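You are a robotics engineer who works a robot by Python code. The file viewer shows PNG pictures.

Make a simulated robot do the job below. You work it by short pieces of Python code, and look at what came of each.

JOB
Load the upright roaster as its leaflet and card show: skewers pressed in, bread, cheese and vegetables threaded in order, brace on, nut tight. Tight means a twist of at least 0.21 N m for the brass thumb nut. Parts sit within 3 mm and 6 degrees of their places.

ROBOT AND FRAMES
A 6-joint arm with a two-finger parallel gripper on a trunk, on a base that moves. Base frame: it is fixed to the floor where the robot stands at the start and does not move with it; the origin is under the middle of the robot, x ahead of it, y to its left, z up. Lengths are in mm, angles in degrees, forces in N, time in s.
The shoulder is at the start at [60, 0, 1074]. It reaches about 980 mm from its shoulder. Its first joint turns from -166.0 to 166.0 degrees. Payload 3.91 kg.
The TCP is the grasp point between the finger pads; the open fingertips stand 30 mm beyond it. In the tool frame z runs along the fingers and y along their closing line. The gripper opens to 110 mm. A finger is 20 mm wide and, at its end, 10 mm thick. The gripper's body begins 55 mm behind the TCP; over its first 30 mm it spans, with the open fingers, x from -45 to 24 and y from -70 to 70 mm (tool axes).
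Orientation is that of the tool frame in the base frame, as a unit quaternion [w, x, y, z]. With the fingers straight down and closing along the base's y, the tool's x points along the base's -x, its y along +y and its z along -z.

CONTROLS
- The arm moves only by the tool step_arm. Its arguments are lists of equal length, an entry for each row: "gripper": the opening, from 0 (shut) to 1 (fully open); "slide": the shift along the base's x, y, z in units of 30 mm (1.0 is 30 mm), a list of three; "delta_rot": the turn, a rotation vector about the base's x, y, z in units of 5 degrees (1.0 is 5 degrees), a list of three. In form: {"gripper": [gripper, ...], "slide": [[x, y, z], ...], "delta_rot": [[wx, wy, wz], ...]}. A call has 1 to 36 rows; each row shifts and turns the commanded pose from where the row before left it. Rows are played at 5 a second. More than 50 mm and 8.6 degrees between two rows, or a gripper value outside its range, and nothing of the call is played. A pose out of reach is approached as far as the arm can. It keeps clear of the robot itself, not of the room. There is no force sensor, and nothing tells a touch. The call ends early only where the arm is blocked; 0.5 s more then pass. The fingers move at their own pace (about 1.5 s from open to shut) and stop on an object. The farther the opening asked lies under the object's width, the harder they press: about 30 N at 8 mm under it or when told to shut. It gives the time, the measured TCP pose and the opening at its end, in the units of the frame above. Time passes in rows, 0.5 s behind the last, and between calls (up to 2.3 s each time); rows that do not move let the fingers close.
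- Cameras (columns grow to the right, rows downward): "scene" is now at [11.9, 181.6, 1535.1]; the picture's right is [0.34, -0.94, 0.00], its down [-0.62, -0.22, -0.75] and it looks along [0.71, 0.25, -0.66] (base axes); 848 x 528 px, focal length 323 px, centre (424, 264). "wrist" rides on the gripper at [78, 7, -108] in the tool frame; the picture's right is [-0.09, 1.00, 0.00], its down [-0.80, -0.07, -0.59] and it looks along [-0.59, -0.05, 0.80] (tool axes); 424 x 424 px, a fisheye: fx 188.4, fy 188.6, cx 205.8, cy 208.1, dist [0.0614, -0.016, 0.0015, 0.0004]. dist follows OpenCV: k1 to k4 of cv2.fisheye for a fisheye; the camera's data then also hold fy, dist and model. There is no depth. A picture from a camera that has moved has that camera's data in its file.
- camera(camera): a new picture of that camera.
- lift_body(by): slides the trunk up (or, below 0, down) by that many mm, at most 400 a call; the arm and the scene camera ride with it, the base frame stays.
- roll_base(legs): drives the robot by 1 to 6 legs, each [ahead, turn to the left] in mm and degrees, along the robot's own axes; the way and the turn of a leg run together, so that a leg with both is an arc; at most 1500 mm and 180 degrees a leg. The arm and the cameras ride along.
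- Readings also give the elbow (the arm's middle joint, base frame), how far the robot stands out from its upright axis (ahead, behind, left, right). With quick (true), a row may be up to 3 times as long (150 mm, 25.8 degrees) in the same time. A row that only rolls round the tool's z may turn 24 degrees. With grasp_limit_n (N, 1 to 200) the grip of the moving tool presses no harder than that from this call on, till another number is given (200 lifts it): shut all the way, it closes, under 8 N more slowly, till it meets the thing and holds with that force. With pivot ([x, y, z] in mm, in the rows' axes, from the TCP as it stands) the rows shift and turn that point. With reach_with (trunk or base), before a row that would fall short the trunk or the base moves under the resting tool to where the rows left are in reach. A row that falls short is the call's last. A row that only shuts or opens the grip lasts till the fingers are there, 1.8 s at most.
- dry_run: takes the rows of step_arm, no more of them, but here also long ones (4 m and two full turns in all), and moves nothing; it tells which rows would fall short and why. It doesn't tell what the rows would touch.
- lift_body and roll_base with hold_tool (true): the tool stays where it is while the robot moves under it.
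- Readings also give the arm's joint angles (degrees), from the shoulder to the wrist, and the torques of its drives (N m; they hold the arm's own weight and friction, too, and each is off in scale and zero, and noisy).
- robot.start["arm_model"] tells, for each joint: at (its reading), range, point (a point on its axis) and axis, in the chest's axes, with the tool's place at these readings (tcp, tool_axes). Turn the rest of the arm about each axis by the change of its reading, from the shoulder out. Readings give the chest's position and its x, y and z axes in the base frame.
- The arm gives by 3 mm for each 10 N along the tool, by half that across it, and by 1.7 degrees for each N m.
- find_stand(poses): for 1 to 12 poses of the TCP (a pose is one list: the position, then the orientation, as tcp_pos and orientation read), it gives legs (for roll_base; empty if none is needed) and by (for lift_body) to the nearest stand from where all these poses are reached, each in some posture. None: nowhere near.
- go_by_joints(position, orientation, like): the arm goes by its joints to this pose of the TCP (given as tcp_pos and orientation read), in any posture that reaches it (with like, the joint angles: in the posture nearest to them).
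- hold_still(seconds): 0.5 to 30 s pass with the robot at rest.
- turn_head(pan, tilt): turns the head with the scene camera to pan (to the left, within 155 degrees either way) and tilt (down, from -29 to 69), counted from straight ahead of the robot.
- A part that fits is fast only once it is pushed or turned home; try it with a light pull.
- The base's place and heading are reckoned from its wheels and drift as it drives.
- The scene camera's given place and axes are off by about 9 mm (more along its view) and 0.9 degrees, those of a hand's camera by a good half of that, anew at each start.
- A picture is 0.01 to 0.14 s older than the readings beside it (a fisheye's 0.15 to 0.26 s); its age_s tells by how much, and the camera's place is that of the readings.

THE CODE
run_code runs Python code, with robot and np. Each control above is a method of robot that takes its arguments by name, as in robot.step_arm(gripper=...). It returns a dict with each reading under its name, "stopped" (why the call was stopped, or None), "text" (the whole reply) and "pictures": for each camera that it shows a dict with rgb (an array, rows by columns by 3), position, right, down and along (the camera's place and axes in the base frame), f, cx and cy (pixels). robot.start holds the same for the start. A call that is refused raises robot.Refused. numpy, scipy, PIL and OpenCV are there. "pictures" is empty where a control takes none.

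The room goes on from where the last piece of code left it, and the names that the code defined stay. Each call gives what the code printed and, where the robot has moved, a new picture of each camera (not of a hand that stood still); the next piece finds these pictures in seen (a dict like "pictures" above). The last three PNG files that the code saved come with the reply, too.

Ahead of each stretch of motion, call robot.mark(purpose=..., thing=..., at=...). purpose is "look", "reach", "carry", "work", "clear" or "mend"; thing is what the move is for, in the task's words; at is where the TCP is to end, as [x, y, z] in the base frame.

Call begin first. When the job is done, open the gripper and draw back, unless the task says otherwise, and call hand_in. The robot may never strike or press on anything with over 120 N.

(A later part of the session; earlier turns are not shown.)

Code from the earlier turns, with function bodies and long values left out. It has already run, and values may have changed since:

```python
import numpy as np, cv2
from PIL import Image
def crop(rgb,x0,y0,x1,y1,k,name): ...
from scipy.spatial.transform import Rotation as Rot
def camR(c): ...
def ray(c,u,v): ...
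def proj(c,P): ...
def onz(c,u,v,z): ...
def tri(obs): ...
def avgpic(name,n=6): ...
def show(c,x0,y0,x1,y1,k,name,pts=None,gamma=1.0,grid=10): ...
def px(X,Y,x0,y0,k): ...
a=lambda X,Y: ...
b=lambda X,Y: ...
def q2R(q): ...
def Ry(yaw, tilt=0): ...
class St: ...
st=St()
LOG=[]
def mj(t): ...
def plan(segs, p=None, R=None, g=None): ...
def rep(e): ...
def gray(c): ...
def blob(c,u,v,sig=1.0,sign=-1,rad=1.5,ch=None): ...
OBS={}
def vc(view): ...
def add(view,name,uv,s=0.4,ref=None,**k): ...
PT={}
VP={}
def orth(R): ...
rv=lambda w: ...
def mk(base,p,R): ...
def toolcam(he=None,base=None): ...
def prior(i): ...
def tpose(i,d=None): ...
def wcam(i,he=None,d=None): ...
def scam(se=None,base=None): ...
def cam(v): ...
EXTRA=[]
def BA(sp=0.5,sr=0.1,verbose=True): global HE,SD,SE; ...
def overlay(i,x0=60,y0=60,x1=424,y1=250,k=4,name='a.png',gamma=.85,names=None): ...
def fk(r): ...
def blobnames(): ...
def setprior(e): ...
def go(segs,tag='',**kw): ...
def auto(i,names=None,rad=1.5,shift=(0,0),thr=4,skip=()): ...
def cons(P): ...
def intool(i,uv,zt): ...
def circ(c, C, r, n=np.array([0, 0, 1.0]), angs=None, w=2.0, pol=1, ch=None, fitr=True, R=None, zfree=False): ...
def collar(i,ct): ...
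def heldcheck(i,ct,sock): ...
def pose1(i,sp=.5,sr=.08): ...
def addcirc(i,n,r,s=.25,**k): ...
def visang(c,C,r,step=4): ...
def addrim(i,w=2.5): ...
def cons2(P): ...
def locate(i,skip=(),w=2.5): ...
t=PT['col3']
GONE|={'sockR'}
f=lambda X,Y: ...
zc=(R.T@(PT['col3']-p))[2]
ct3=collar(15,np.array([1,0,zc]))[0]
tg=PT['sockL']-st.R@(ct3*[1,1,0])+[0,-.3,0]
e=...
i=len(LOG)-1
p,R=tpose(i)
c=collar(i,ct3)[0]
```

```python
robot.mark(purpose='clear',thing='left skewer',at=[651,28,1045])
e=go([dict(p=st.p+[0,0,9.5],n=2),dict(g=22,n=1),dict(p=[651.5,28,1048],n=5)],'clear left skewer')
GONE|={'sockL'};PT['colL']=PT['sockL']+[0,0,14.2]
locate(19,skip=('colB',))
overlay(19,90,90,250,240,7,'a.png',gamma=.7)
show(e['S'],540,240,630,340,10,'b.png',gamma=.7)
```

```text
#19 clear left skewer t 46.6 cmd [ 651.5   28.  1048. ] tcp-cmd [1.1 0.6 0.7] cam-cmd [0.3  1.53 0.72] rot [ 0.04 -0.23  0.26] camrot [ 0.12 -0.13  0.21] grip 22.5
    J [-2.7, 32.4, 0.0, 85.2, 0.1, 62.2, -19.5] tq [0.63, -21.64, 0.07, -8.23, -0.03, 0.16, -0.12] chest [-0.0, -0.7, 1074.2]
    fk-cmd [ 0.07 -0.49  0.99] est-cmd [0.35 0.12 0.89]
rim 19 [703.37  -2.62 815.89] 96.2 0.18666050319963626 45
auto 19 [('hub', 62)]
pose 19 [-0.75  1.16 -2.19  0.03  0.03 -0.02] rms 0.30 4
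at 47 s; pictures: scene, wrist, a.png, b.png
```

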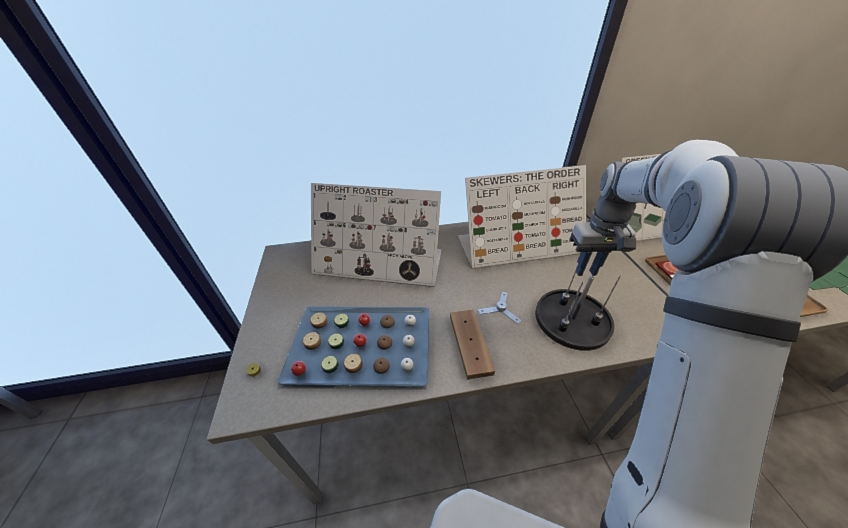

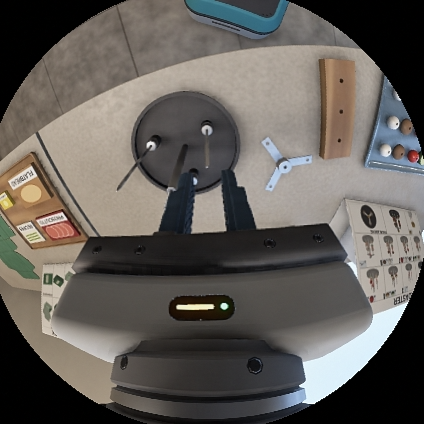

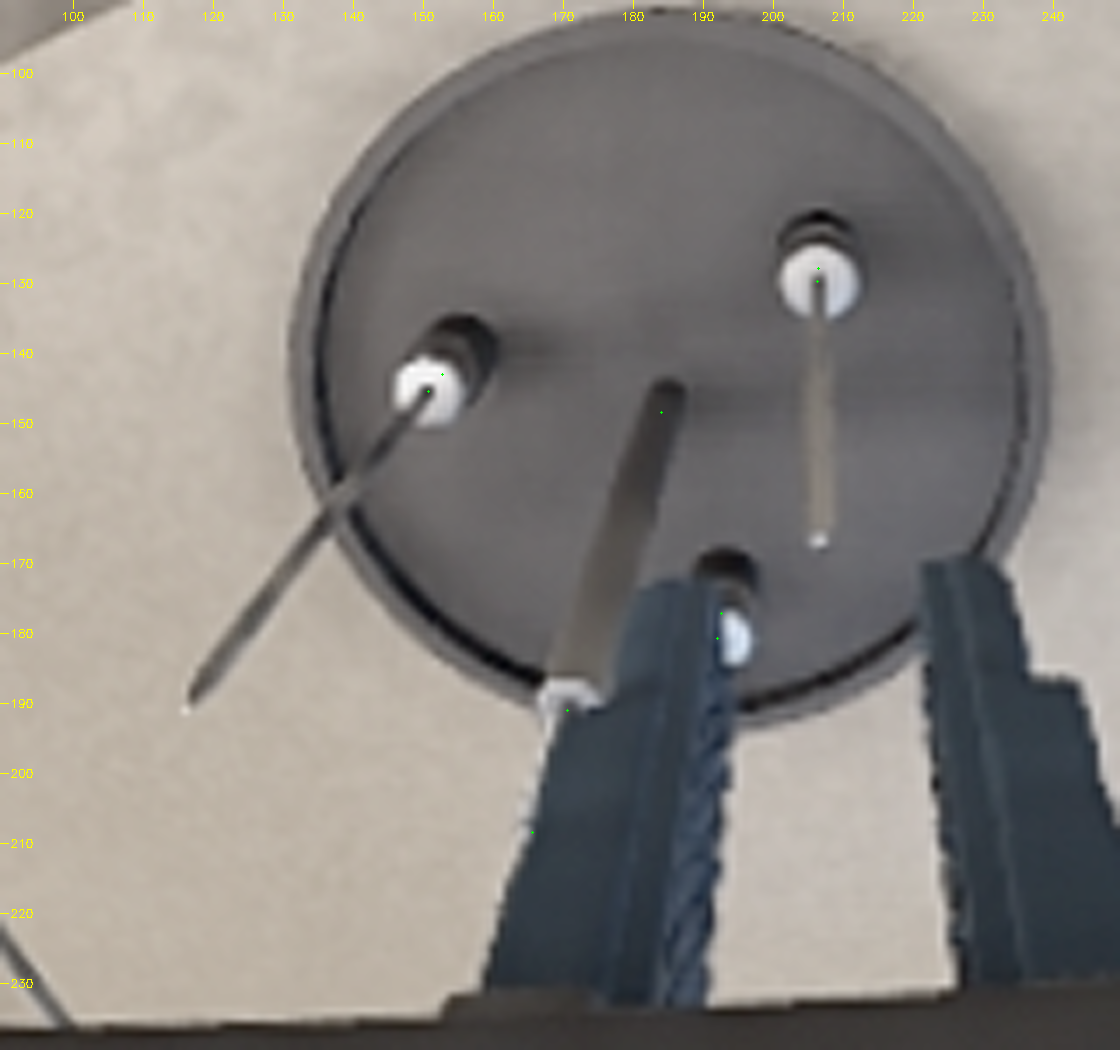

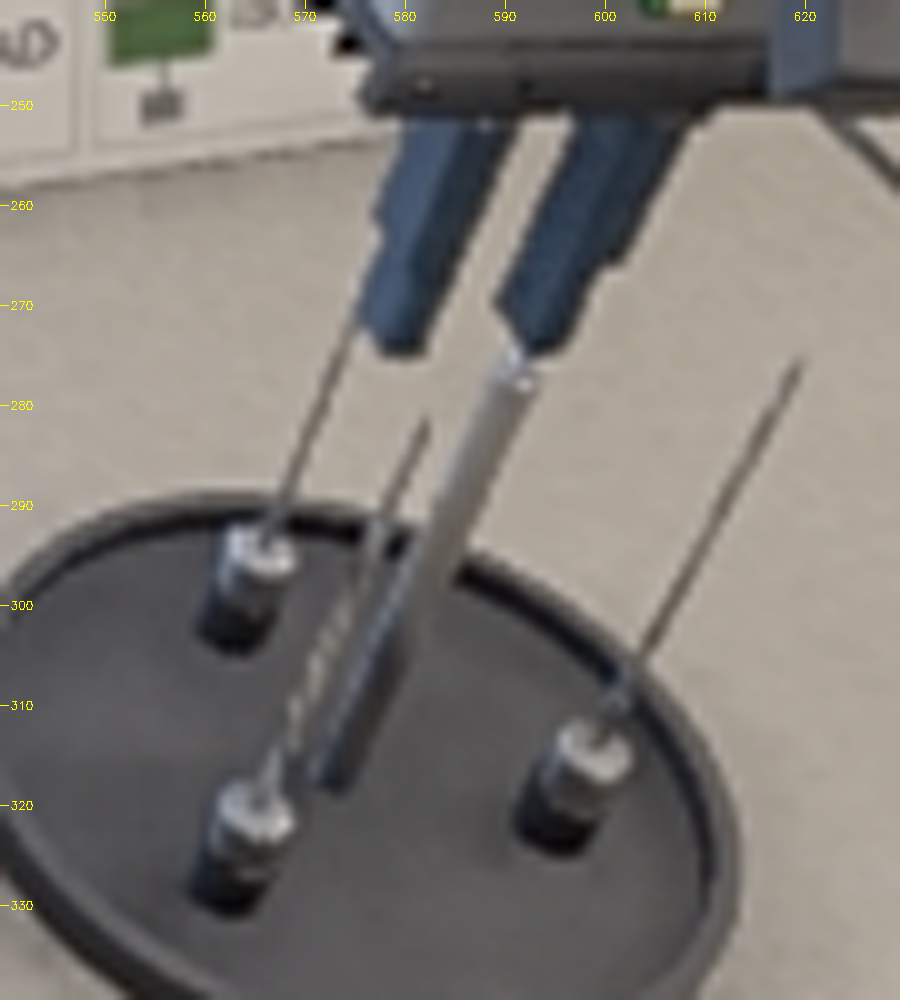

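```python
del OBS[(19,'rim')];VP.pop(19)
def locate(i,skip=(),w=1.6):
    pose1(i)
    for it in range(2):
        auto(i,rad=2.4,names=[n for n in['hub'] if n not in skip and n not in GONE])
        for k in 'BLR':
            if 'col'+k not in skip and 'col'+k not in GONE:
                C,r,rms=circ(cam(i),PT['col'+k],8.65,fitr=False,w=2.5)
                if rms<.27: OBS[(i,'col'+k)]=tuple(proj(cam(i),C))+(.25,)
        if it: addrim(i,w)
        pose1(i,.8)
locate(19,skip=('colB',))
f=lambda X,Y:px(X,Y,90,90,7)
add(19,'tipL',blob(cam(19),*f(819,540),sign=1)[0],.3);add(19,'tipR',blob(cam(19),*f(186,708),sign=1)[0],.4)
add(14,'tipR',blob(cam(14),*OBS[(14,'tipR')][:2],sign=1)[0],.3)
f=lambda X,Y:px(X,Y,540,240,10)
add('S','tipL',f(428,416),.7);add('S','tipR',f(802,356),.7)
def cons3(P): 
    z=np.array([P['tip'+k][2]-P['col'+k][2] for k in 'BLR']);return (z-z.mean())/.1
EXTRA[:]=[cons,cons2,cons3]
import time;t0=time.time()
BA(.7,.08,False);print(time.time()-t0)
for k in 'BLR': print(k,PT['col'+k],PT['tip'+k],PT['tip'+k]-PT['col'+k],SD['tip'+k])
print(PT['psh'],PT['ptop'],PT['armB'])
for n in sorted(PT):
    if len(n)==2: print(n,PT[n],SD.get(n))
G=lambda im:im[...,1]; 
for i,n,r in[(3,'b0',21),(3,'c0',18),(3,'c1',18),(3,'b1',21),(10,'c2',18),(10,'b0',21),(2,'b0',21)]:
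    print(i,n,circ(cam(i),PT[n],r,ch=lambda im:im[...,0],w=3))
overlay(10,280,70,424,210,8,'a.png')
```

```text
pose 19 [-0.77  0.55 -0.94  0.03  0.07 -0.03] rms 0.30 3
auto 19 [('hub', 62)]
pose 19 [-0.84  0.81 -1.77  0.02  0.03 -0.03] rms 0.19 3
auto 19 [('hub', 62)]
rim 19 [701.45  -1.01 815.89] 96.2 0.28833059899647634 46
pose 19 [-0.82  0.8  -1.75  0.02  0.03 -0.03] rms 0.19 3
Traceback (most recent call last):
  File "code29", line 23, in <module>
    BA(.7,.08,False);print(time.time()-t0)
    ~~^^^^^^^^^^^^^^
  File "code7", line 82, in BA
    s=least_squares(res,x0,method='lm');x=s.x
  File "code7", line 80, in res
    for fn in EXTRA: out.append(np.atleast_1d(fn(pd)))
                                              ~~^^^^
  File "code29", line 20, in cons3
    z=np.array([P['tip'+k][2]-P['col'+k][2] for k in 'BLR']);return (z-z.mean())/.1
                              ~^^^^^^^^^
KeyError: 'colL'
at 47 s; pictures: none, as the robot has not moved
```

```python
f=lambda X,Y:px(X,Y,540,240,10)
add('S','colL',f(257,803),.5);add('S','colR',f(597,745),.5)
t0=time.time()
BA(.7,.08,False);print(time.time()-t0)
for k in 'BLR': print(k,PT['col'+k],PT['tip'+k],PT['tip'+k]-PT['col'+k],SD['tip'+k])
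print(PT['psh'],PT['ptop'],PT['armB'])
for n in sorted(PT):
    if len(n)==2: print(n,PT[n],SD.get(n))
for i,n,r in[(3,'b0',21),(3,'c0',18),(3,'c1',18),(3,'b1',21),(10,'c2',18),(10,'b0',21),(2,'b0',21)]:
    print(i,n,circ(cam(i),PT[n],r,ch=lambda im:im[...,0],w=3))
overlay(10,280,70,424,210,8,'a.png')
```

```text
HE [-2.84 -1.    0.44  0.35 -0.15 -0.21] +- [0.42 0.3  0.66 0.06 0.07 0.07]
SE [-8.07  1.4  10.39  0.78  0.88  0.74] cost 192.16106833306893 dof 404
16 rms 0.10 [ 0.14  0.17  0.08  0.   -0.01 -0.  ] []
18 rms 0.13 [ 0.26 -0.04 -0.01 -0.01 -0.01 -0.01] []
19 rms 0.17 [-0.84  0.61 -1.55  0.02  0.03 -0.04] []
3.279684543609619
B [750.95  30.48 838.75] [750.36  30.51 991.65] [ -0.59   0.03 152.91] [0.87 0.68 1.17]
L [650.33  27.41 838.57] [649.31  27.43 991.48] [ -1.02   0.01 152.91] [0.7  0.53 1.18]
R [703.27 -58.23 838.63] [702.58 -58.33 991.55] [ -0.69  -0.11 152.91] [0.73 0.46 1.14]
[701.33  -0.14 967.43] [ 701.34    0.04 1001.64] [731.8  202.05 799.36]
b0 [354.11 521.47 821.84] [0.8  1.2  1.29]
b1 [375.93 661.48 821.84] [0.92 1.69 1.32]
b2 [441.84 683.8  822.01] [0.91 1.79 1.32]
c0 [331.12 576.73 819.75] [0.88 1.38 1.3 ]
c1 [397.48 599.28 819.75] [0.83 1.47 1.3 ]
c2 [463.4  622.04 819.79] [0.84 1.56 1.3 ]
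m0 [374.68 452.16 821.47] [0.72 0.96 1.17]
m1 [440.53 474.89 821.56] [0.69 1.01 1.17]
m2 [506.66 497.71 821.52] [0.74 1.09 1.18]
t0 [297.46 631.88 838.7 ] None
t1 [419.07 537.   831.68] [0.75 1.24 1.22]
t2 [484.85 559.82 831.74] [0.78 1.34 1.23]
z0 [396.2  389.98 826.91] [0.65 0.75 1.07]
z1 [462.35 412.83 826.92] [0.64 0.79 1.08]
z2 [528.29 435.72 827.01] [0.71 0.86 1.09]
3 b0 (array([353.57, 521.01, 821.84]), np.float64(20.871750496340663), 0.15448986376185023)
3 c0 (array([331.09, 575.84, 819.75]), np.float64(18.935323676176164), 0.15567187112317143)
3 c1 (array([397.07, 598.59, 819.75]), np.float64(19.086916513281178), 0.1971648115403363)
3 b1 (array([375.42, 661.25, 821.84]), np.float64(21.278015307828426), 0.21893698565952016)
10 c2 (array([463.31, 621.51, 819.79]), np.float64(19.147579338047088), 0.1995900968772054)
10 b0 (array([354.03, 521.  , 821.84]), np.float64(20.830383167172197), 0.16036209182816807)
2 b0 (array([353.65, 521.24, 821.84]), np.float64(20.955139444959517), 0.1564316099632286)
at 47 s; pictures: a.png
```

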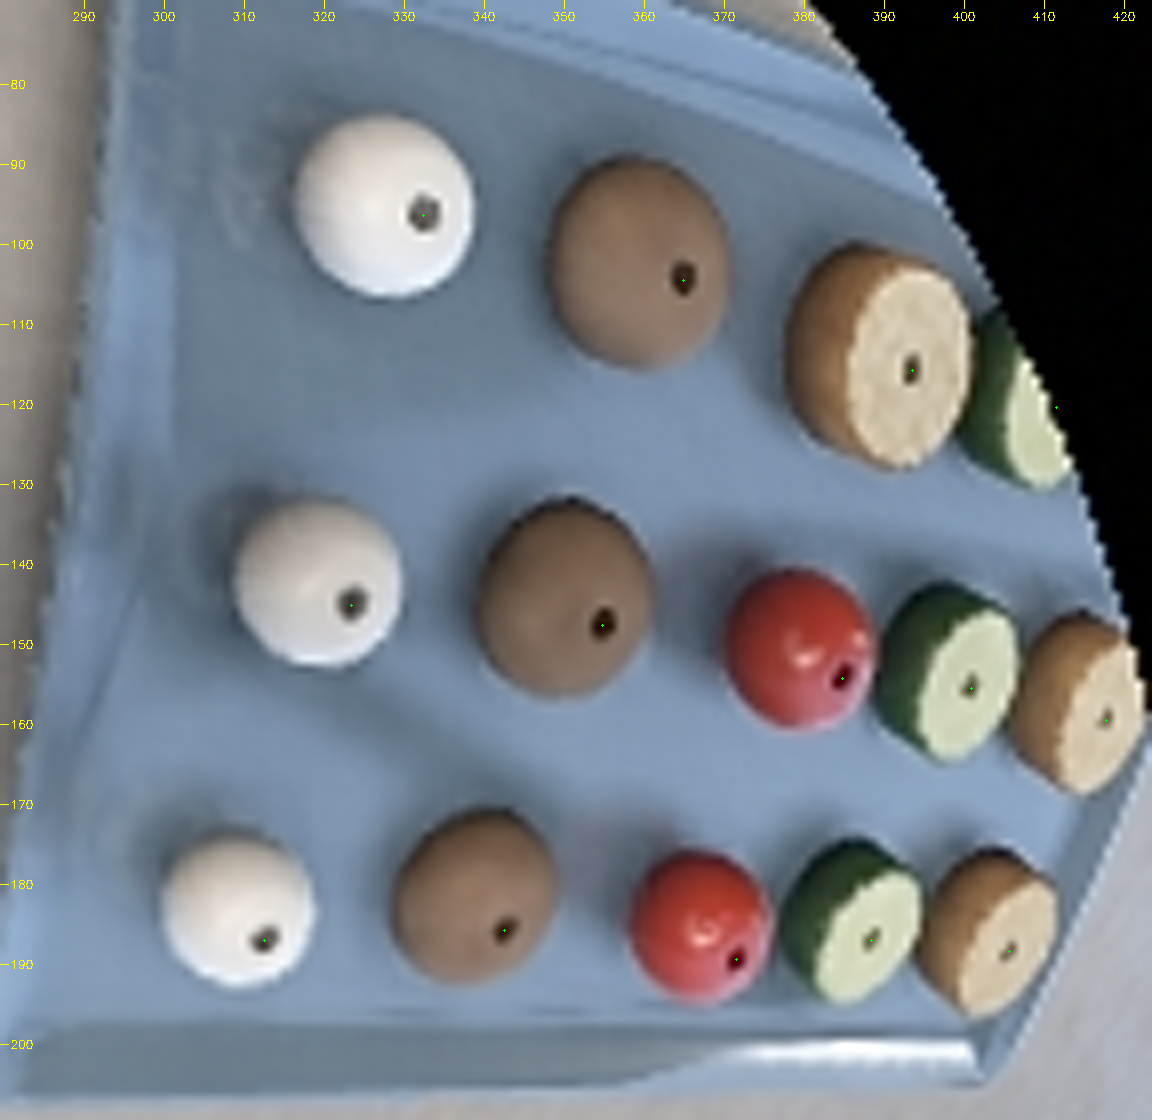

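```python
def cons3(P): 
    d=np.array([P['tip'+k]-P['col'+k] for k in 'BLR']);return np.r_[(d[:,2]-d[:,2].mean())/.1,d[:,:2].ravel()/.3]
EXTRA[:]=[cons,cons2,cons3];BA(.7,.08,False)
for k in 'BLR': print(k,PT['col'+k],PT['tip'+k],PT['tip'+k]-PT['col'+k])
A=np.radians(np.arange(0,360,12));U=np.c_[np.cos(A),np.sin(A),0*A]
def sil(c,C,r):
    d=C-c['position'];L=np.linalg.norm(d);d/=L;e1=np.cross(d,[0,0,1]);e1/=np.linalg.norm(e1);e2=np.cross(d,e1)
    return C-d*r*r/L+r*np.sqrt(1-r*r/L/L)*(np.outer(np.cos(A),e1)+np.outer(np.sin(A),e2))
c=cam(10)
pts=[PT['b0']+21*U-[0,0,20],PT['c2']+19*U-[0,0,18],PT['c1']+19*U-[0,0,18],sil(c,PT['t1']-[0,0,15],15.5),sil(c,PT['t2']-[0,0,15],15.5),sil(c,PT['z0']-[0,0,12.5],14),sil(c,PT['z1']-[0,0,12.5],14),PT['m0']+19*U-[0,0,14],PT['m2']+19*U-[0,0,18]]
show(c,295,75,420,200,9,'a.png',pts=proj(c,np.vstack(pts)))
for n in ('z0','z1','t1','t2'):
    C0=PT[n]-[0,0,14];d=C0-c['position'];d/=np.linalg.norm(d)
    C,r,rms=circ(c,C0,14.5,n=d,pol=1,ch=lambda im:im[...,0]-(im[...,2] if n[0]=='t' else 0),w=3)
    d=C-c['position'];t=((PT[n]-c['position'])[:2]@d[:2])/(d[:2]@d[:2]);print(n,c['position']+t*d,r*t,rms,PT[n])
```

```text
HE [-2.9  -1.04  0.38  0.33 -0.12 -0.21] +- [0.42 0.3  0.66 0.05 0.06 0.07]
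SE [-7.92  1.58 10.39  0.78  0.89  0.73] cost 194.83745433354918 dof 410
16 rms 0.10 [ 0.12  0.17  0.09  0.   -0.01 -0.  ] []
18 rms 0.13 [ 0.23 -0.04  0.   -0.01 -0.01 -0.01] []
19 rms 0.22 [-0.65  0.64 -1.62  0.02  0.05 -0.04] []
B [750.86  30.51 838.72] [750.84  30.57 990.79] [ -0.02   0.06 152.07]
L [650.17  27.46 838.52] [650.    27.52 990.58] [ -0.17   0.06 152.06]
R [703.16 -58.23 838.63] [703.1 -58.3 990.7] [ -0.06  -0.07 152.07]
z0 [396.   389.94 815.04] 15.666664717828489 0.0966434933085726 [396.12 389.98 827.07]
z1 [462.14 412.81 814.88] 15.57487371797723 0.2192549186796401 [462.26 412.8  827.08]
t1 [418.64 536.91 817.4 ] 17.102445067550264 0.15994679144083457 [419.   536.94 831.88]
t2 [484.87 559.71 817.58] 17.00307966496582 0.15389218539332772 [484.76 559.72 831.94]
at 47 s; pictures: a.png
```

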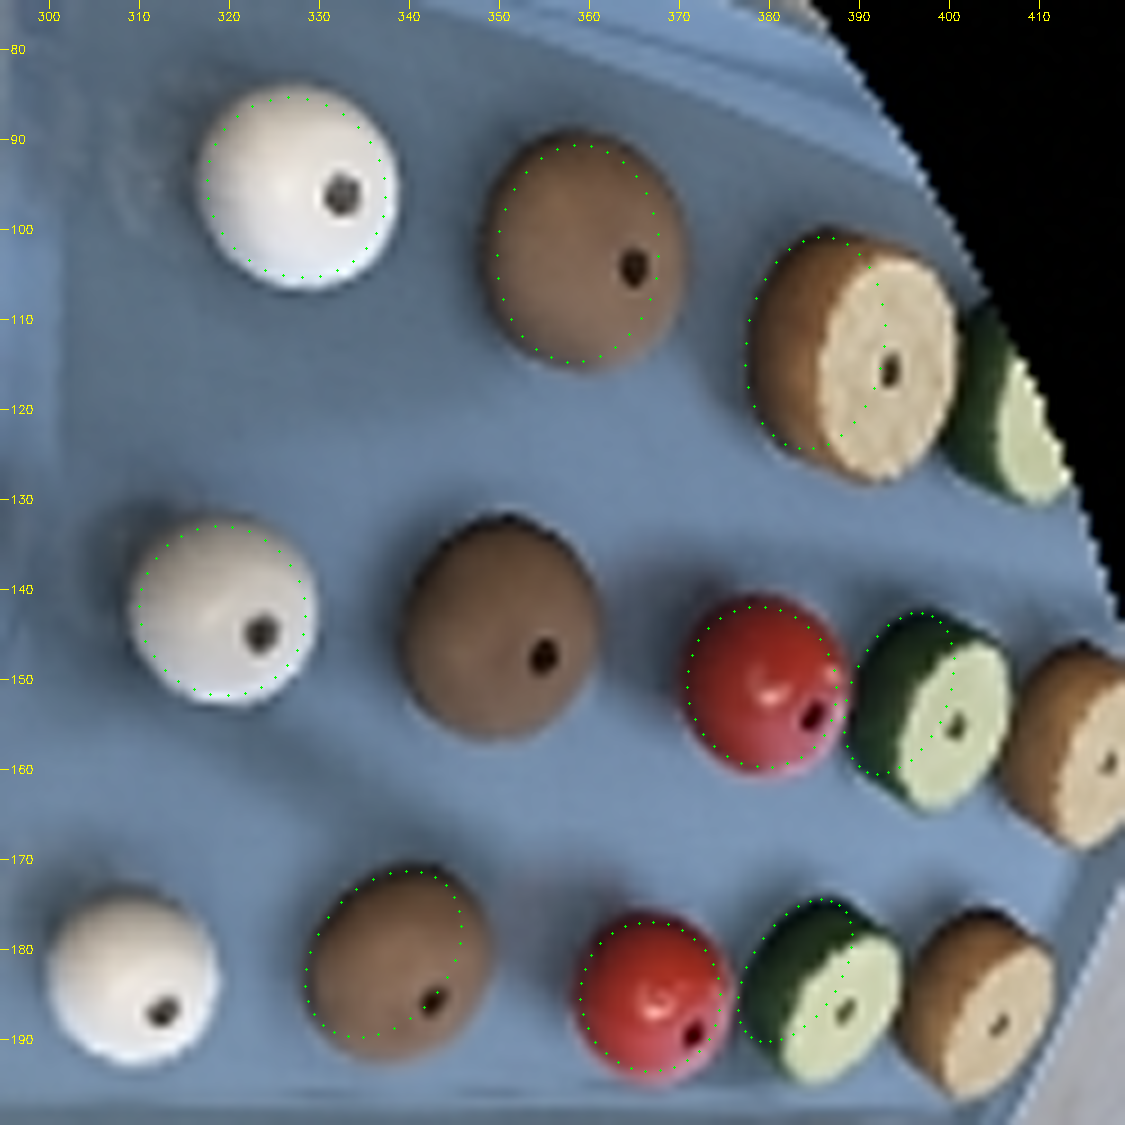

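```python
def prof(t,n,a=None):
    t=np.clip(t,0,n)
    if a is None: return mj(t/n)
    a=min(a,n/2);v=1/(n-a)
    s=lambda u:v*(u/2-a/(2*np.pi)*np.sin(np.pi*u/a))
    return s(t) if t<a else (1-s(n-t) if t>n-a else v*(t-a/2))
def plan(segs,p=None,R=None,g=None):
    p=st.p.copy() if p is None else p; R=st.R.copy() if R is None else R; g=st.g if g is None else g
    T=0; L=[]; pp,RR,gg=p,R,g
    for s in segs:
        p1=np.array(s['p'],float) if 'p' in s else pp+np.array(s.get('d',[0,0,0]),float); R1=s.get('R',RR); g1=s.get('g',gg)
        dp=p1-pp; dr=Rot.from_matrix(R1@RR.T).as_rotvec();n=s['n']
        t0=s['t0'] if 't0' in s else max(0,T-s.get('ov',0)); L.append((t0,n,dp,dr,g1-gg,s.get('a'))); T=max(T,t0+n); pp,RR,gg=p1,R1,g1
    P=[p];Rs=[R];G=[]
    for i in range(1,T+1):
        q=p.copy();Q=R.copy();h=g
        for t0,n,dp,dr,dg,a in L:
            w=prof(i-t0,n,a)
            q=q+w*dp;Q=Rot.from_rotvec(w*dr).as_matrix()@Q;h+=dg*np.clip((i-t0)/n,0,1)
        P.append(q);Rs.append(Q);G.append(float(np.clip(h/110.,0,1)))
    sl=[list(map(float,(P[i+1]-P[i])/30)) for i in range(T)]
    dr=[list(map(float,np.degrees(Rot.from_matrix(Rs[i+1]@Rs[i].T).as_rotvec())/5)) for i in range(T)]
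    return dict(gripper=G,slide=sl,delta_rot=dr),P,Rs,gg
FLOOR=802.5
DIA=dict(b=42,c=38,t=34,z=31,m=39);HT=dict(b=19.5,c=17.5,t=29.5,z=24.5,m=19.3)
NM=dict(b='bread',c='courgette',t='tomato',z='mozzarella',m='mushroom');SK=dict(B='back',L='left',R='right')
def toTray(n,yaw=60,z=880):
    t=PT[n];d=np.linalg.norm((t-st.p)[:2]);N=int(np.ceil(d/44))+4
    return [dict(p=[t[0],t[1],st.p[2]],R=Ry(yaw),g=DIA[n[0]]+14,n=N,a=4),dict(p=[t[0],t[1],z],n=N-3,t0=4)]
rows,P,_,_=plan(toTray('c2'));print(len(P),np.abs(np.linalg.norm(np.diff(P,axis=0),axis=1)).max(),robot.dry_run(**rows)['text'])
robot.mark(purpose='reach',thing='courgette slice',at=[463,622,835])
e=go(toTray('c2'),'above c2')
overlay(20,60,20,380,240,4,'a.png')
```

```text
21 44.390226101030464 every row is in reach
#20 above c2 t 51.0 cmd [463.3  621.89 880.  ] tcp-cmd [ 0.6  -0.79 -1.4 ] cam-cmd [ 0.34  0.69 -2.26] rot [-0.31  0.08 -0.1 ] camrot [-0.22  0.15 -0.05] grip 52.4
    J [-57.0, 68.1, 0.0, 43.9, -0.1, 68.2, -2.8] tq [0.65, -30.38, -0.02, -8.1, -0.02, -0.01, -0.14] chest [-0.0, -0.6, 1074.2]
    fk-cmd [ 0.83 -0.66 -0.02] est-cmd [ 0.73 -0.43 -0.74]
at 51 s; pictures: scene, wrist, a.png
```

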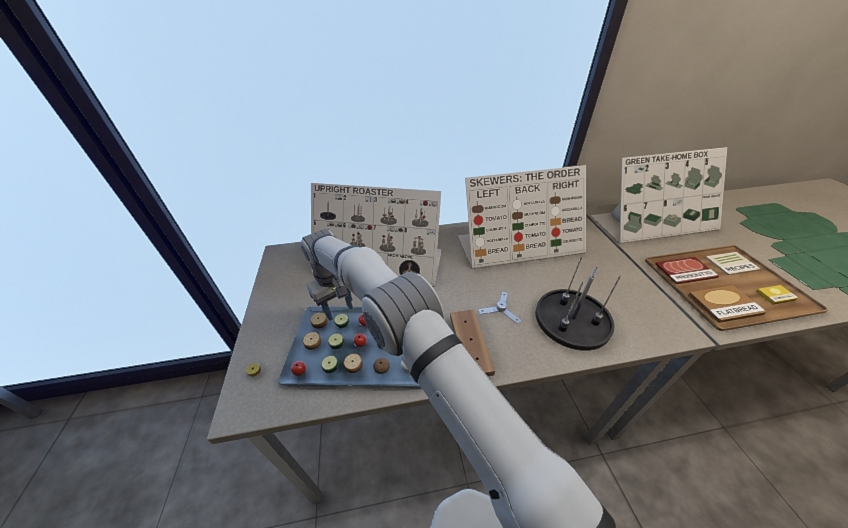

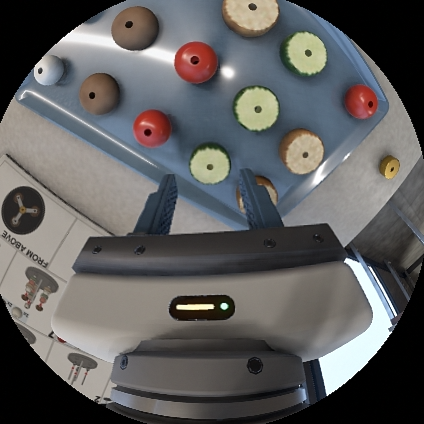

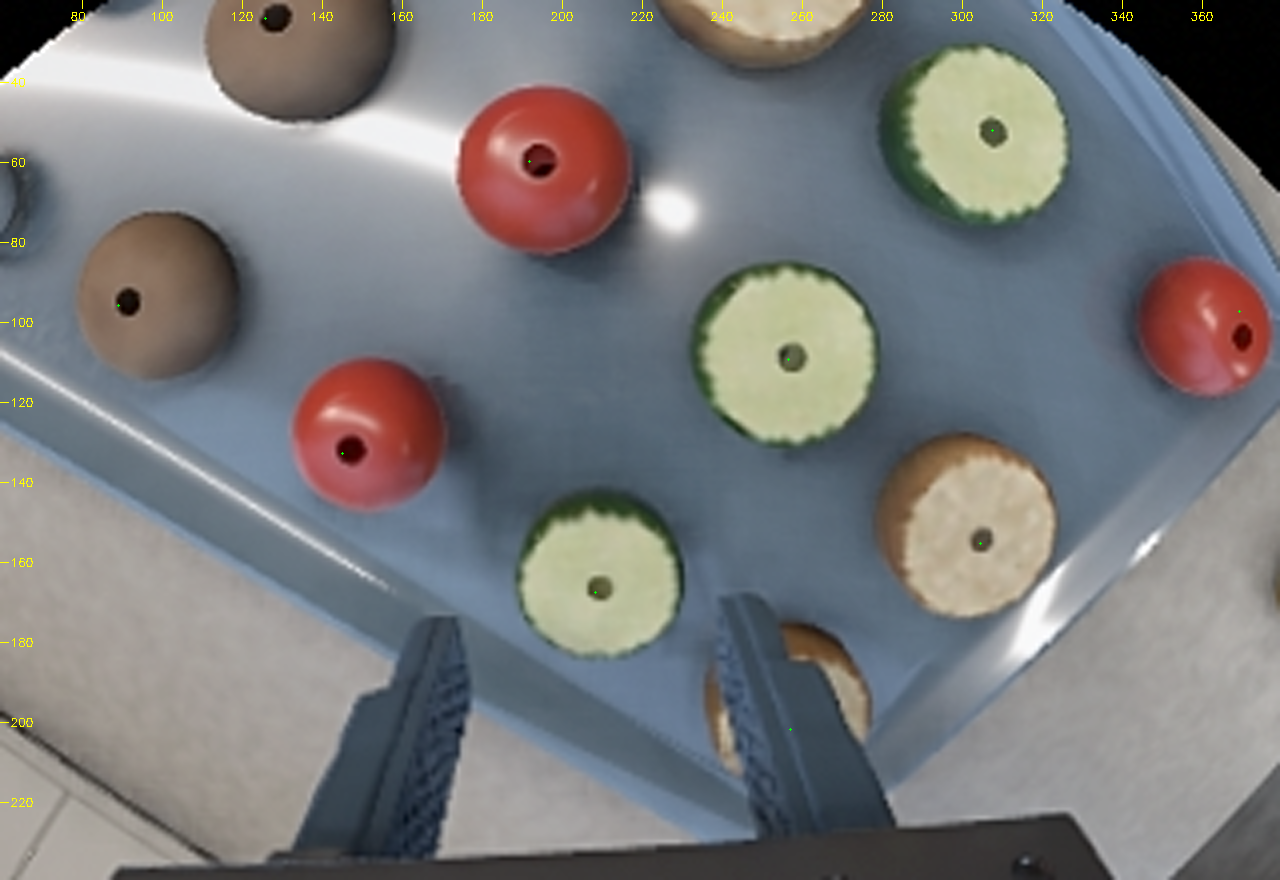

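```python
def holes(i,names,w=3.5,shift=None,verbose=True):
    for n in names:
        c=cam(i);uv=proj(c,PT[n])
        if not(8<uv[1]<228) or np.hypot(uv[0]-206,uv[1]-208)>208: continue
        d=np.linalg.norm(PT[n]-c['position'])
        u,z=blob(c,*uv,sig=max(1,2.4*188/d),rad=w,ch=0)
        if z<8: continue
        C,r,rms=circ(c,onz(c,*u,PT[n][2]),3.0,pol=-1,ch=lambda im:im[...,0],w=1.5)
        ok=rms<.3 and 2.4<r<3.7
        if verbose: print(n,C-PT[n],round(r,2),round(rms,2),ok)
        if ok: OBS[(i,n)]=tuple(proj(c,C))+(.25,)
PT['t0']=onz(scam(),*OBS[('S','t0')][:2],831.9)
holes(20,['c2','c1','c0','b1','t2','t1','t0','m2','m1','z2'])
add(20,'nut',(392,167),ref=1.3,rad=3)
BA(.7,.08,False)
for n in sorted(PT):
    if len(n)==2 or n=='nut': print(n,PT[n],SD.get(n))
c=cam(20);nb=np.array([np.cos(np.radians(19)),np.sin(np.radians(19)),0])
for q,z in[((480,650),802.5),((700,770),802.5),((480,705),812),((690,815),812)]:
    P=onz(c,*px(*q,60,20,4),z);print(P,(P-PT['c2'])@nb)
p,R=tpose(20);print(p,R.T@(PT['c2']-p))
im=cv2.rotate(cv2.resize(c['rgb'][140:424,0:140],None,fx=4,fy=4,interpolation=cv2.INTER_CUBIC),cv2.ROTATE_180);Image.fromarray(im).save('a.png')
show(c,372,147,410,187,14,'b.png')
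```

```text
c2 [-1.59 -0.21  0.  ] 3.15 0.11 True
c1 [-1.02  0.16  0.  ] 3.16 0.12 True
c0 [0.05 0.37 0.  ] 3.22 0.14 True
b1 [-0.71 -0.39  0.  ] 3.12 0.1 True
t2 [-1.84  0.67  0.  ] 3.23 0.16 True
t1 [-1.41  1.02  0.  ] 3.21 0.09 True
t0 [-0.19 -0.26  0.  ] 3.25 0.11 True
m2 [-2.32  1.28  0.  ] 3.23 0.08 True
m1 [-1.57  1.64  0.  ] 3.26 0.12 True
HE [-2.86 -1.04  0.21  0.37 -0.1  -0.26] +- [0.4  0.28 0.64 0.05 0.06 0.06]
SE [-8.64  1.24 11.23  0.75  0.91  0.79] cost 201.89020096325194 dof 428
18 rms 0.13 [ 0.21 -0.06 -0.02 -0.01 -0.01 -0.02] []
19 rms 0.22 [-0.66  0.61 -1.61  0.03  0.05 -0.04] []
20 rms 0.05 [ 0.55  0.01  0.91 -0.02  0.01  0.04] []
b0 [353.32 521.72 821.21] [0.6  0.81 1.08]
b1 [375.08 661.86 821.18] [0.66 0.95 1.09]
b2 [441.04 684.2  821.35] [0.71 1.21 1.1 ]
c0 [330.48 576.92 819.05] [0.64 0.73 1.01]
c1 [396.67 599.56 819.11] [0.61 0.76 1.02]
c2 [462.69 622.3  819.17] [0.63 0.82 1.02]
m0 [373.98 452.38 820.8 ] [0.56 0.65 0.96]
m1 [439.9  475.23 820.83] [0.54 0.58 0.92]
m2 [506.11 498.06 820.79] [0.59 0.61 0.92]
nut [253.31 754.48 811.88] [0.92 1.27 1.28]
t0 [291.77 641.95 831.27] [0.8  0.89 1.16]
t1 [418.28 537.47 830.95] [0.57 0.65 0.94]
t2 [484.3  560.31 831.01] [0.6  0.69 0.95]
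z0 [395.59 389.98 826.46] [0.52 0.55 0.94]
z1 [461.82 412.89 826.44] [0.53 0.59 0.96]
z2 [527.82 435.83 826.53] [0.59 0.65 0.97]
[504.94 624.75 802.5 ] 40.738668710499105
[475.35 696.7  802.5 ] 36.18742583084031
[511.76 634.95 812.  ] 50.51239065534274
[483.92 703.32 812.  ] 46.44879922544036
[464.59 621.47 880.18] [-0.05  2.12 61.01]
at 51 s; pictures: a.png, b.png
```

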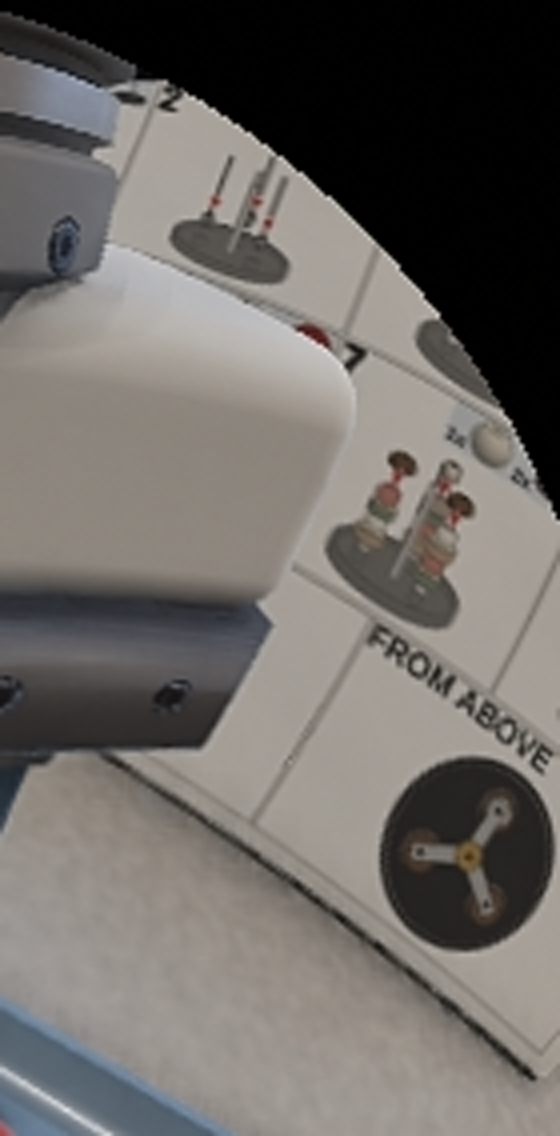

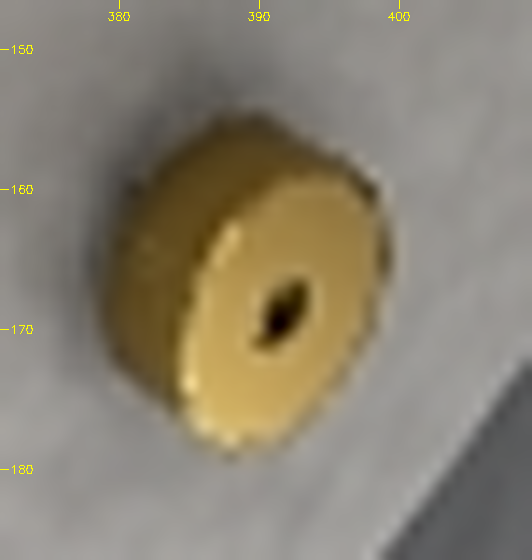

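```python
FLOOR=801.8
p,R=tpose(20);d=PT['c2']-p
e=go([dict(p=[st.p[0]+d[0],st.p[1]+d[1],834.8],g=48,n=5),dict(g=0,n=1),dict(n=1)],'grip c2',grasp_limit_n=10)
holes(21,['c1','c0','b1','t2','t1','t0','m2','m1','z2'],verbose=False);pose1(21)
p,R=tpose(21);ht=R.T@(PT['c2']-p);print(p,ht)
def held(i,ht,r=3.15):
    tc=toolcam(base=LOG[i]['W']);u,z=blob(tc,*proj(tc,ht),sig=2.8,rad=5,ch=0)
    o,d=ray(tc,*u);C=o+d*(ht[2]-o[2])/d[2]
    return circ(tc,C,r,pol=-1,ch=lambda im:im[...,0],w=1.5,R=np.eye(3))
print(held(21,ht))
overlay(21,130,110,290,240,7,'a.png')
```

```text
#21 grip c2 t 53.4 cmd [461.41 622.72 834.8 ] tcp-cmd [ 1.49  0.08 -0.2 ] cam-cmd [1.67 1.81 0.51] rot [-0.31  0.08 -0.1 ] camrot [-0.12  0.2   0.01] grip 41.9
    J [-57.1, 71.9, 0.0, 43.2, 0.0, 65.2, -2.8] tq [0.38, -29.63, -0.04, -7.99, -0.1, -0.01, -0.1] chest [-0.1, -0.7, 1074.2]
    fk-cmd [ 1.39 -0.5   0.24] est-cmd [1.5  0.02 0.19]
pose 21 [ 0.72 -0.37 -0.07 -0.01  0.   -0.01] rms 0.08 6
[463.63 622.38 834.92] [ 0.46  0.77 15.76]
(array([ 0.38, -0.2 , 15.76]), np.float64(3.2361938892667226), 0.13326515000292574)
at 53 s; pictures: scene, wrist, a.png
```

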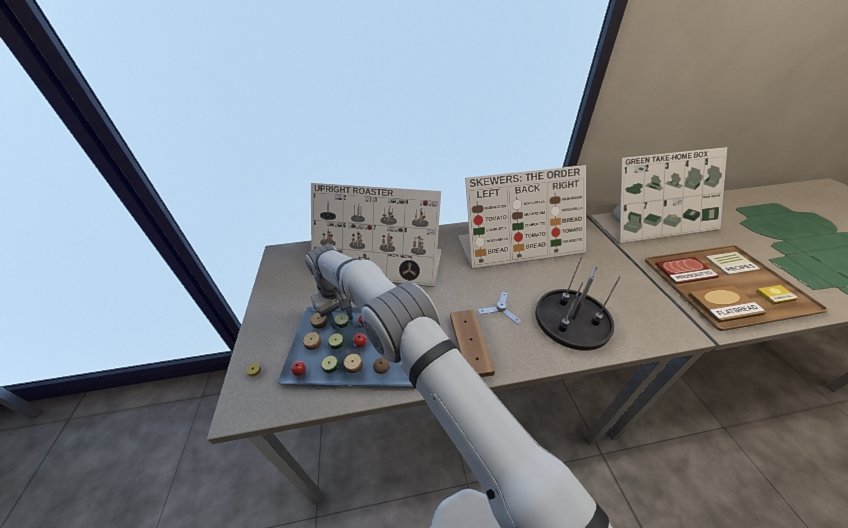

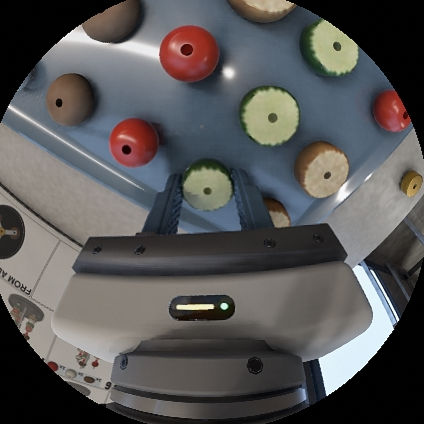

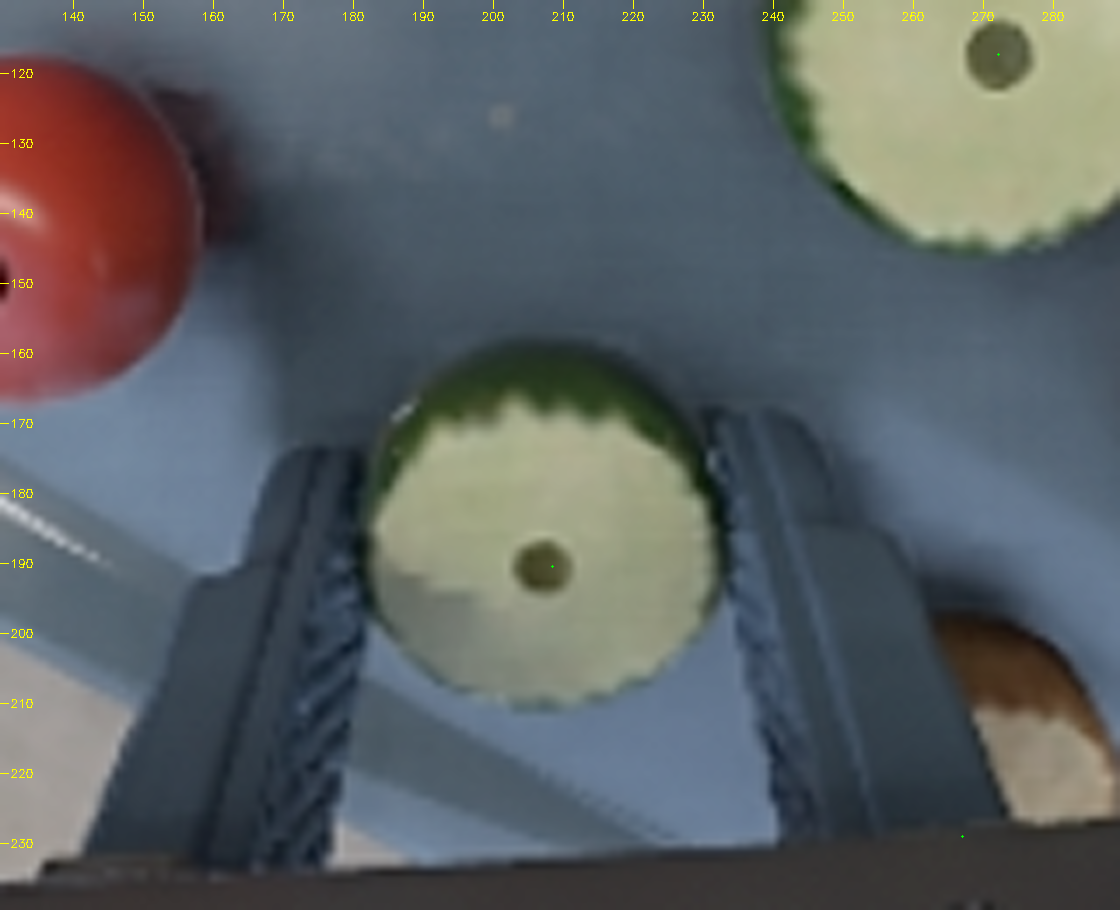

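```python
GONE|={'c2'}
H=dict(n='c2',ht=held(21,ht)[0])
BIAS={k:np.array([0.,0,0]) for k in 'BLR'}
def toSkewer(k,gap=7,yaw=22):
    R=Ry(yaw);h=H['ht'];zb=h[2]+HT[H['n'][0]]
    t=PT['tip'+k]-R@(h*[1,1,0])-BIAS[k];t[2]=PT['tip'+k][2]+gap+zb
    zt=1002+14+zb
    d=np.linalg.norm((t-st.p)[:2]);N=int(np.ceil(d/42))+4
    return [dict(p=[st.p[0],st.p[1],zt],n=10),dict(p=[t[0],t[1],zt],R=R,n=N,a=4,t0=3),dict(p=t,n=3,ov=1)]
rows,P,_,_=plan(toSkewer('R'));print(np.array(P)[::2],np.linalg.norm(np.diff(P,axis=0),axis=1).max())
robot.mark(purpose='carry',thing='courgette slice onto the right skewer',at=[703,-58,957])
e=go(toSkewer('R'),'c2 over R')
overlay(22,150,60,330,240,6,'a.png',gamma=.7)
show(e['S'],560,230,660,340,9,'b.png',gamma=.7)
```

```text
[[ 461.41  622.72  834.8 ]
 [ 461.41  622.72  857.1 ]
 [ 462.08  620.84  910.29]
 [ 475.53  583.02  973.77]
 [ 501.74  509.26 1026.95]
 [ 528.63  433.61 1049.26]
 [ 555.52  357.97 1049.26]
 [ 582.41  282.32 1049.26]
 [ 609.3   206.68 1049.26]
 [ 636.19  131.04 1049.26]
 [ 663.08   55.39 1049.26]
 [ 689.29  -18.37 1049.26]
 [ 702.74  -56.19 1049.26]
 [ 703.41  -58.08 1035.82]] 48.0135346769398
#22 c2 over R t 59.3 cmd [ 703.41  -58.08 1031.12] tcp-cmd [-1.11  0.58 -0.32] cam-cmd [-0.4   0.81 -0.68] rot [ 0.11  0.02 -0.21] camrot [ 0.11  0.16 -0.16] grip 41.9
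    J [5.2, 41.1, 0.0, 72.5, 0.0, 66.5, -27.0] tq [0.35, -24.95, 0.1, -8.22, -0.09, 0.07, -0.11] chest [-0.1, -0.7, 1074.2]
    fk-cmd [-1.04 -1.12  1.4 ] est-cmd [-0.9  -0.42  0.66]
at 59 s; pictures: scene, wrist, a.png, b.png
```

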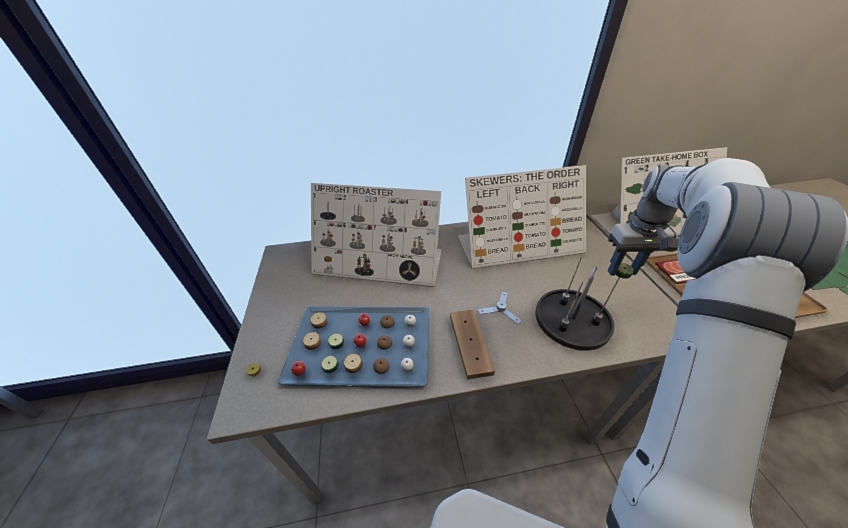

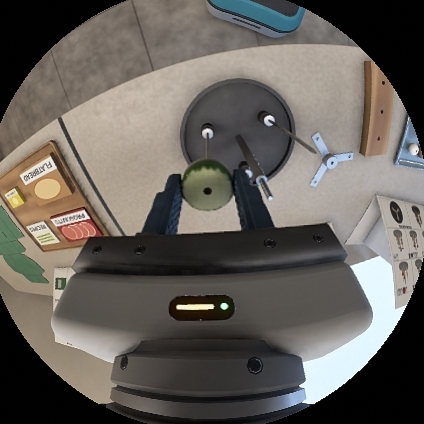

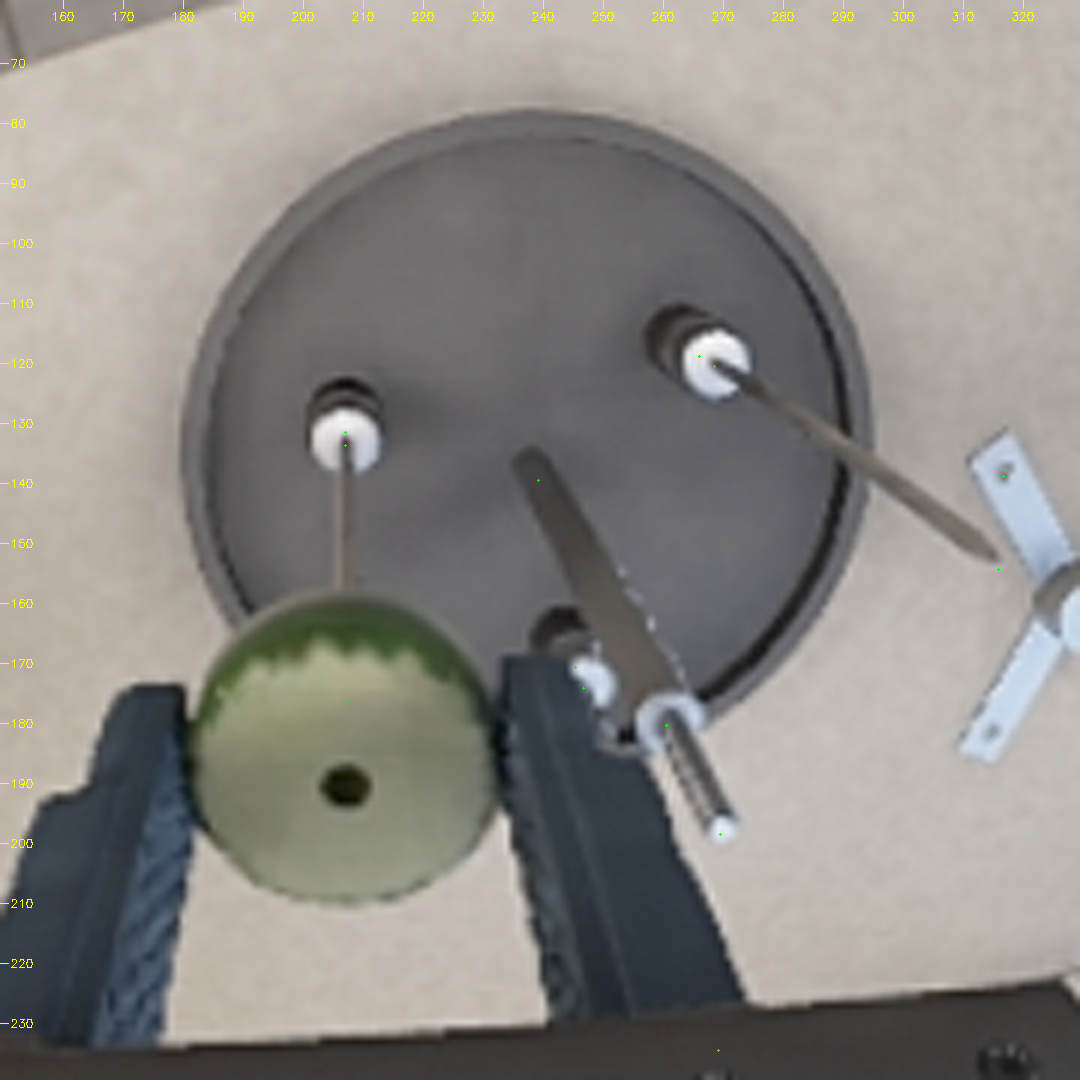

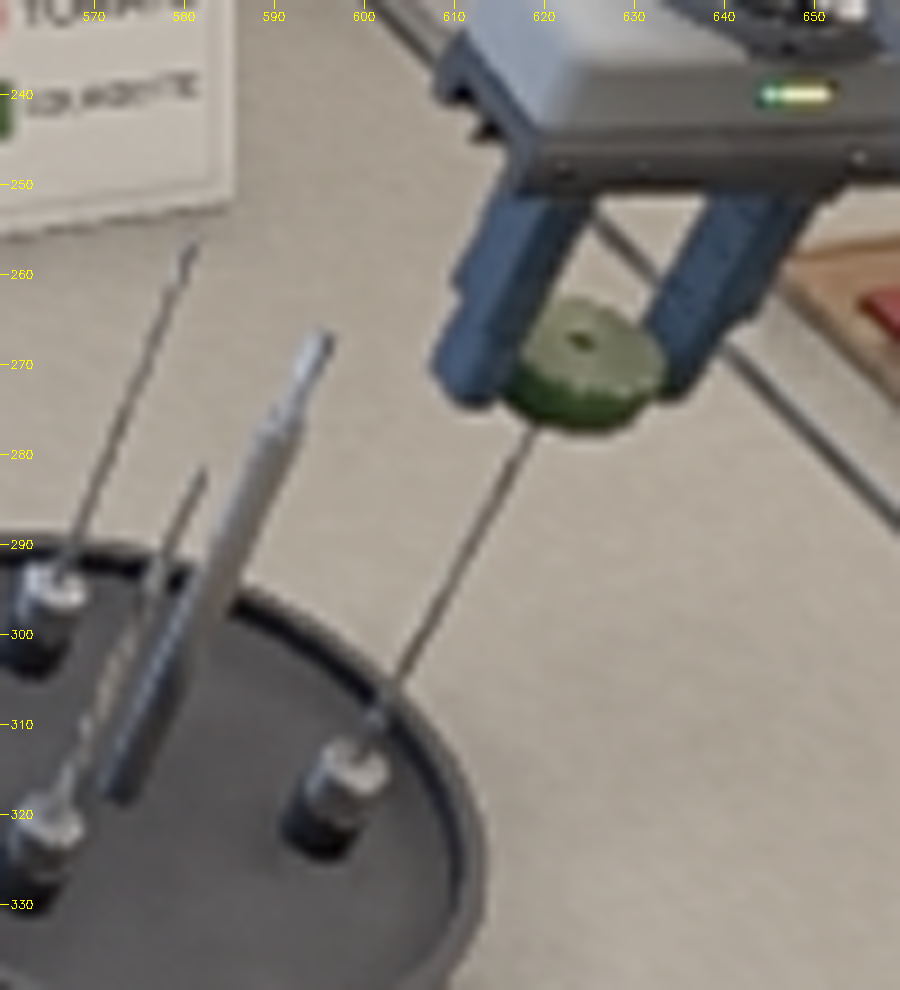

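```python
def hover(i,k,skip=(),ptop=True):
    locate(i,skip=skip)
    if ptop:
        C,r,rms=circ(cam(i),PT['ptop'],2.05,fitr=False,w=2.2);print('ptop',C-PT['ptop'],rms)
        if rms<.3: OBS[(i,'ptop')]=tuple(proj(cam(i),C))+(.45,)
    pose1(i,.8)
    p,R=tpose(i);h,r,rms=held(i,H['ht']);hb=p+R@(h+[0,0,HT[H['n'][0]]])
    print('held',h,r,rms,'was',H['ht']);d=PT['tip'+k]-hb;print('tip - hole bottom',d,'true-cmd',p-LOG[i]['cp']);return d
d=hover(22,'R',skip=('colB',))
c=cam(20)
print(circ(c,PT['c1']-[0,0,8],21,pol=-1,ch=lambda im:im[...,2],w=3,angs=np.arange(0,360,6)),PT['c1'])
print(circ(c,PT['b1']-[0,0,9],23,pol=1,ch=lambda im:im[...,0]-im[...,2],w=4),PT['b1'])
print(circ(cam(21),PT['b1']-[0,0,9],23,pol=1,ch=lambda im:im[...,0]-im[...,2],w=4),PT['b1'])
print(circ(c,PT['m2']-[0,0,12],20,pol=1,ch=lambda im:im[...,0]-im[...,2],w=4),PT['m2'])
print(circ(c,PT['t1']-[0,0,14],17,pol=1,ch=lambda im:im[...,0]-im[...,2],w=4),PT['t1'])
```

```text
auto 22 [('hub', 59)]
pose 22 [ 0.71  0.05 -0.11 -0.01 -0.03  0.01] rms 0.13 3
auto 22 [('hub', 59)]
rim 22 [700.65  -0.39 815.88] 96.2 0.34633282256172326 57
pose 22 [ 0.72  0.05 -0.11 -0.01 -0.03  0.  ] rms 0.13 3
ptop [-0.21 -0.07  0.  ] 0.3363340036390073
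pose 22 [ 0.72  0.05 -0.11 -0.01 -0.03  0.  ] rms 0.13 3
held [ 0.35 -0.13 15.76] 3.21666120042183 0.1450112159079568 was [ 0.38 -0.2  15.76]
tip - hole bottom [ 0.22  0.26 -7.55] true-cmd [-0.18 -0.38  0.55]
(array([396.19, 600.56, 811.11]), np.float64(21.948144648949075), 0.442016974303819) [396.67 599.56 819.11]
(array([373.23, 665.65, 812.18]), np.float64(23.93617827467455), 0.23315465573031227) [375.08 661.86 821.18]
(array([372.25, 667.69, 812.18]), np.float64(24.209838383702518), 0.2122647784163984) [375.08 661.86 821.18]
(array([507.69, 496.86, 808.79]), np.float64(20.74134984703703), 0.3402109921221689) [506.11 498.06 820.79]
(array([418.29, 537.43, 816.95]), np.float64(17.614135821321216), 0.14986066357190986) [418.28 537.47 830.95]
at 59 s; pictures: none, as the robot has not moved
```

```python
DIA=dict(b=46,c=42,t=35,z=32,m=41)
e=go([dict(d=[d[0],d[1],-32],n=7)],'thread c2')
print(held(23,H['ht']))
overlay(23,150,100,310,240,6,'a.png',gamma=.7)
```

```text
#23 thread c2 t 61.2 cmd [703.63 -57.81 999.12] tcp-cmd [-0.43  0.01 -0.22] cam-cmd [ 1.48  0.64 -0.82] rot [ 0.11  0.02 -0.21] camrot [ 0.01  0.16 -0.16] grip 41.9
    J [5.1, 43.1, 0.0, 74.2, 0.0, 62.8, -27.0] tq [0.48, -24.81, 0.01, -8.62, -0.05, 0.01, -0.13] chest [-0.0, -0.7, 1074.2]
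    fk-cmd [ 0.35 -0.39  0.45] est-cmd [ 0.45 -0.09  0.08]
(array([ 0.28, -0.24, 15.76]), np.float64(3.4006847227377954), 0.12684531585456593)
at 61 s; pictures: scene, wrist, a.png
```

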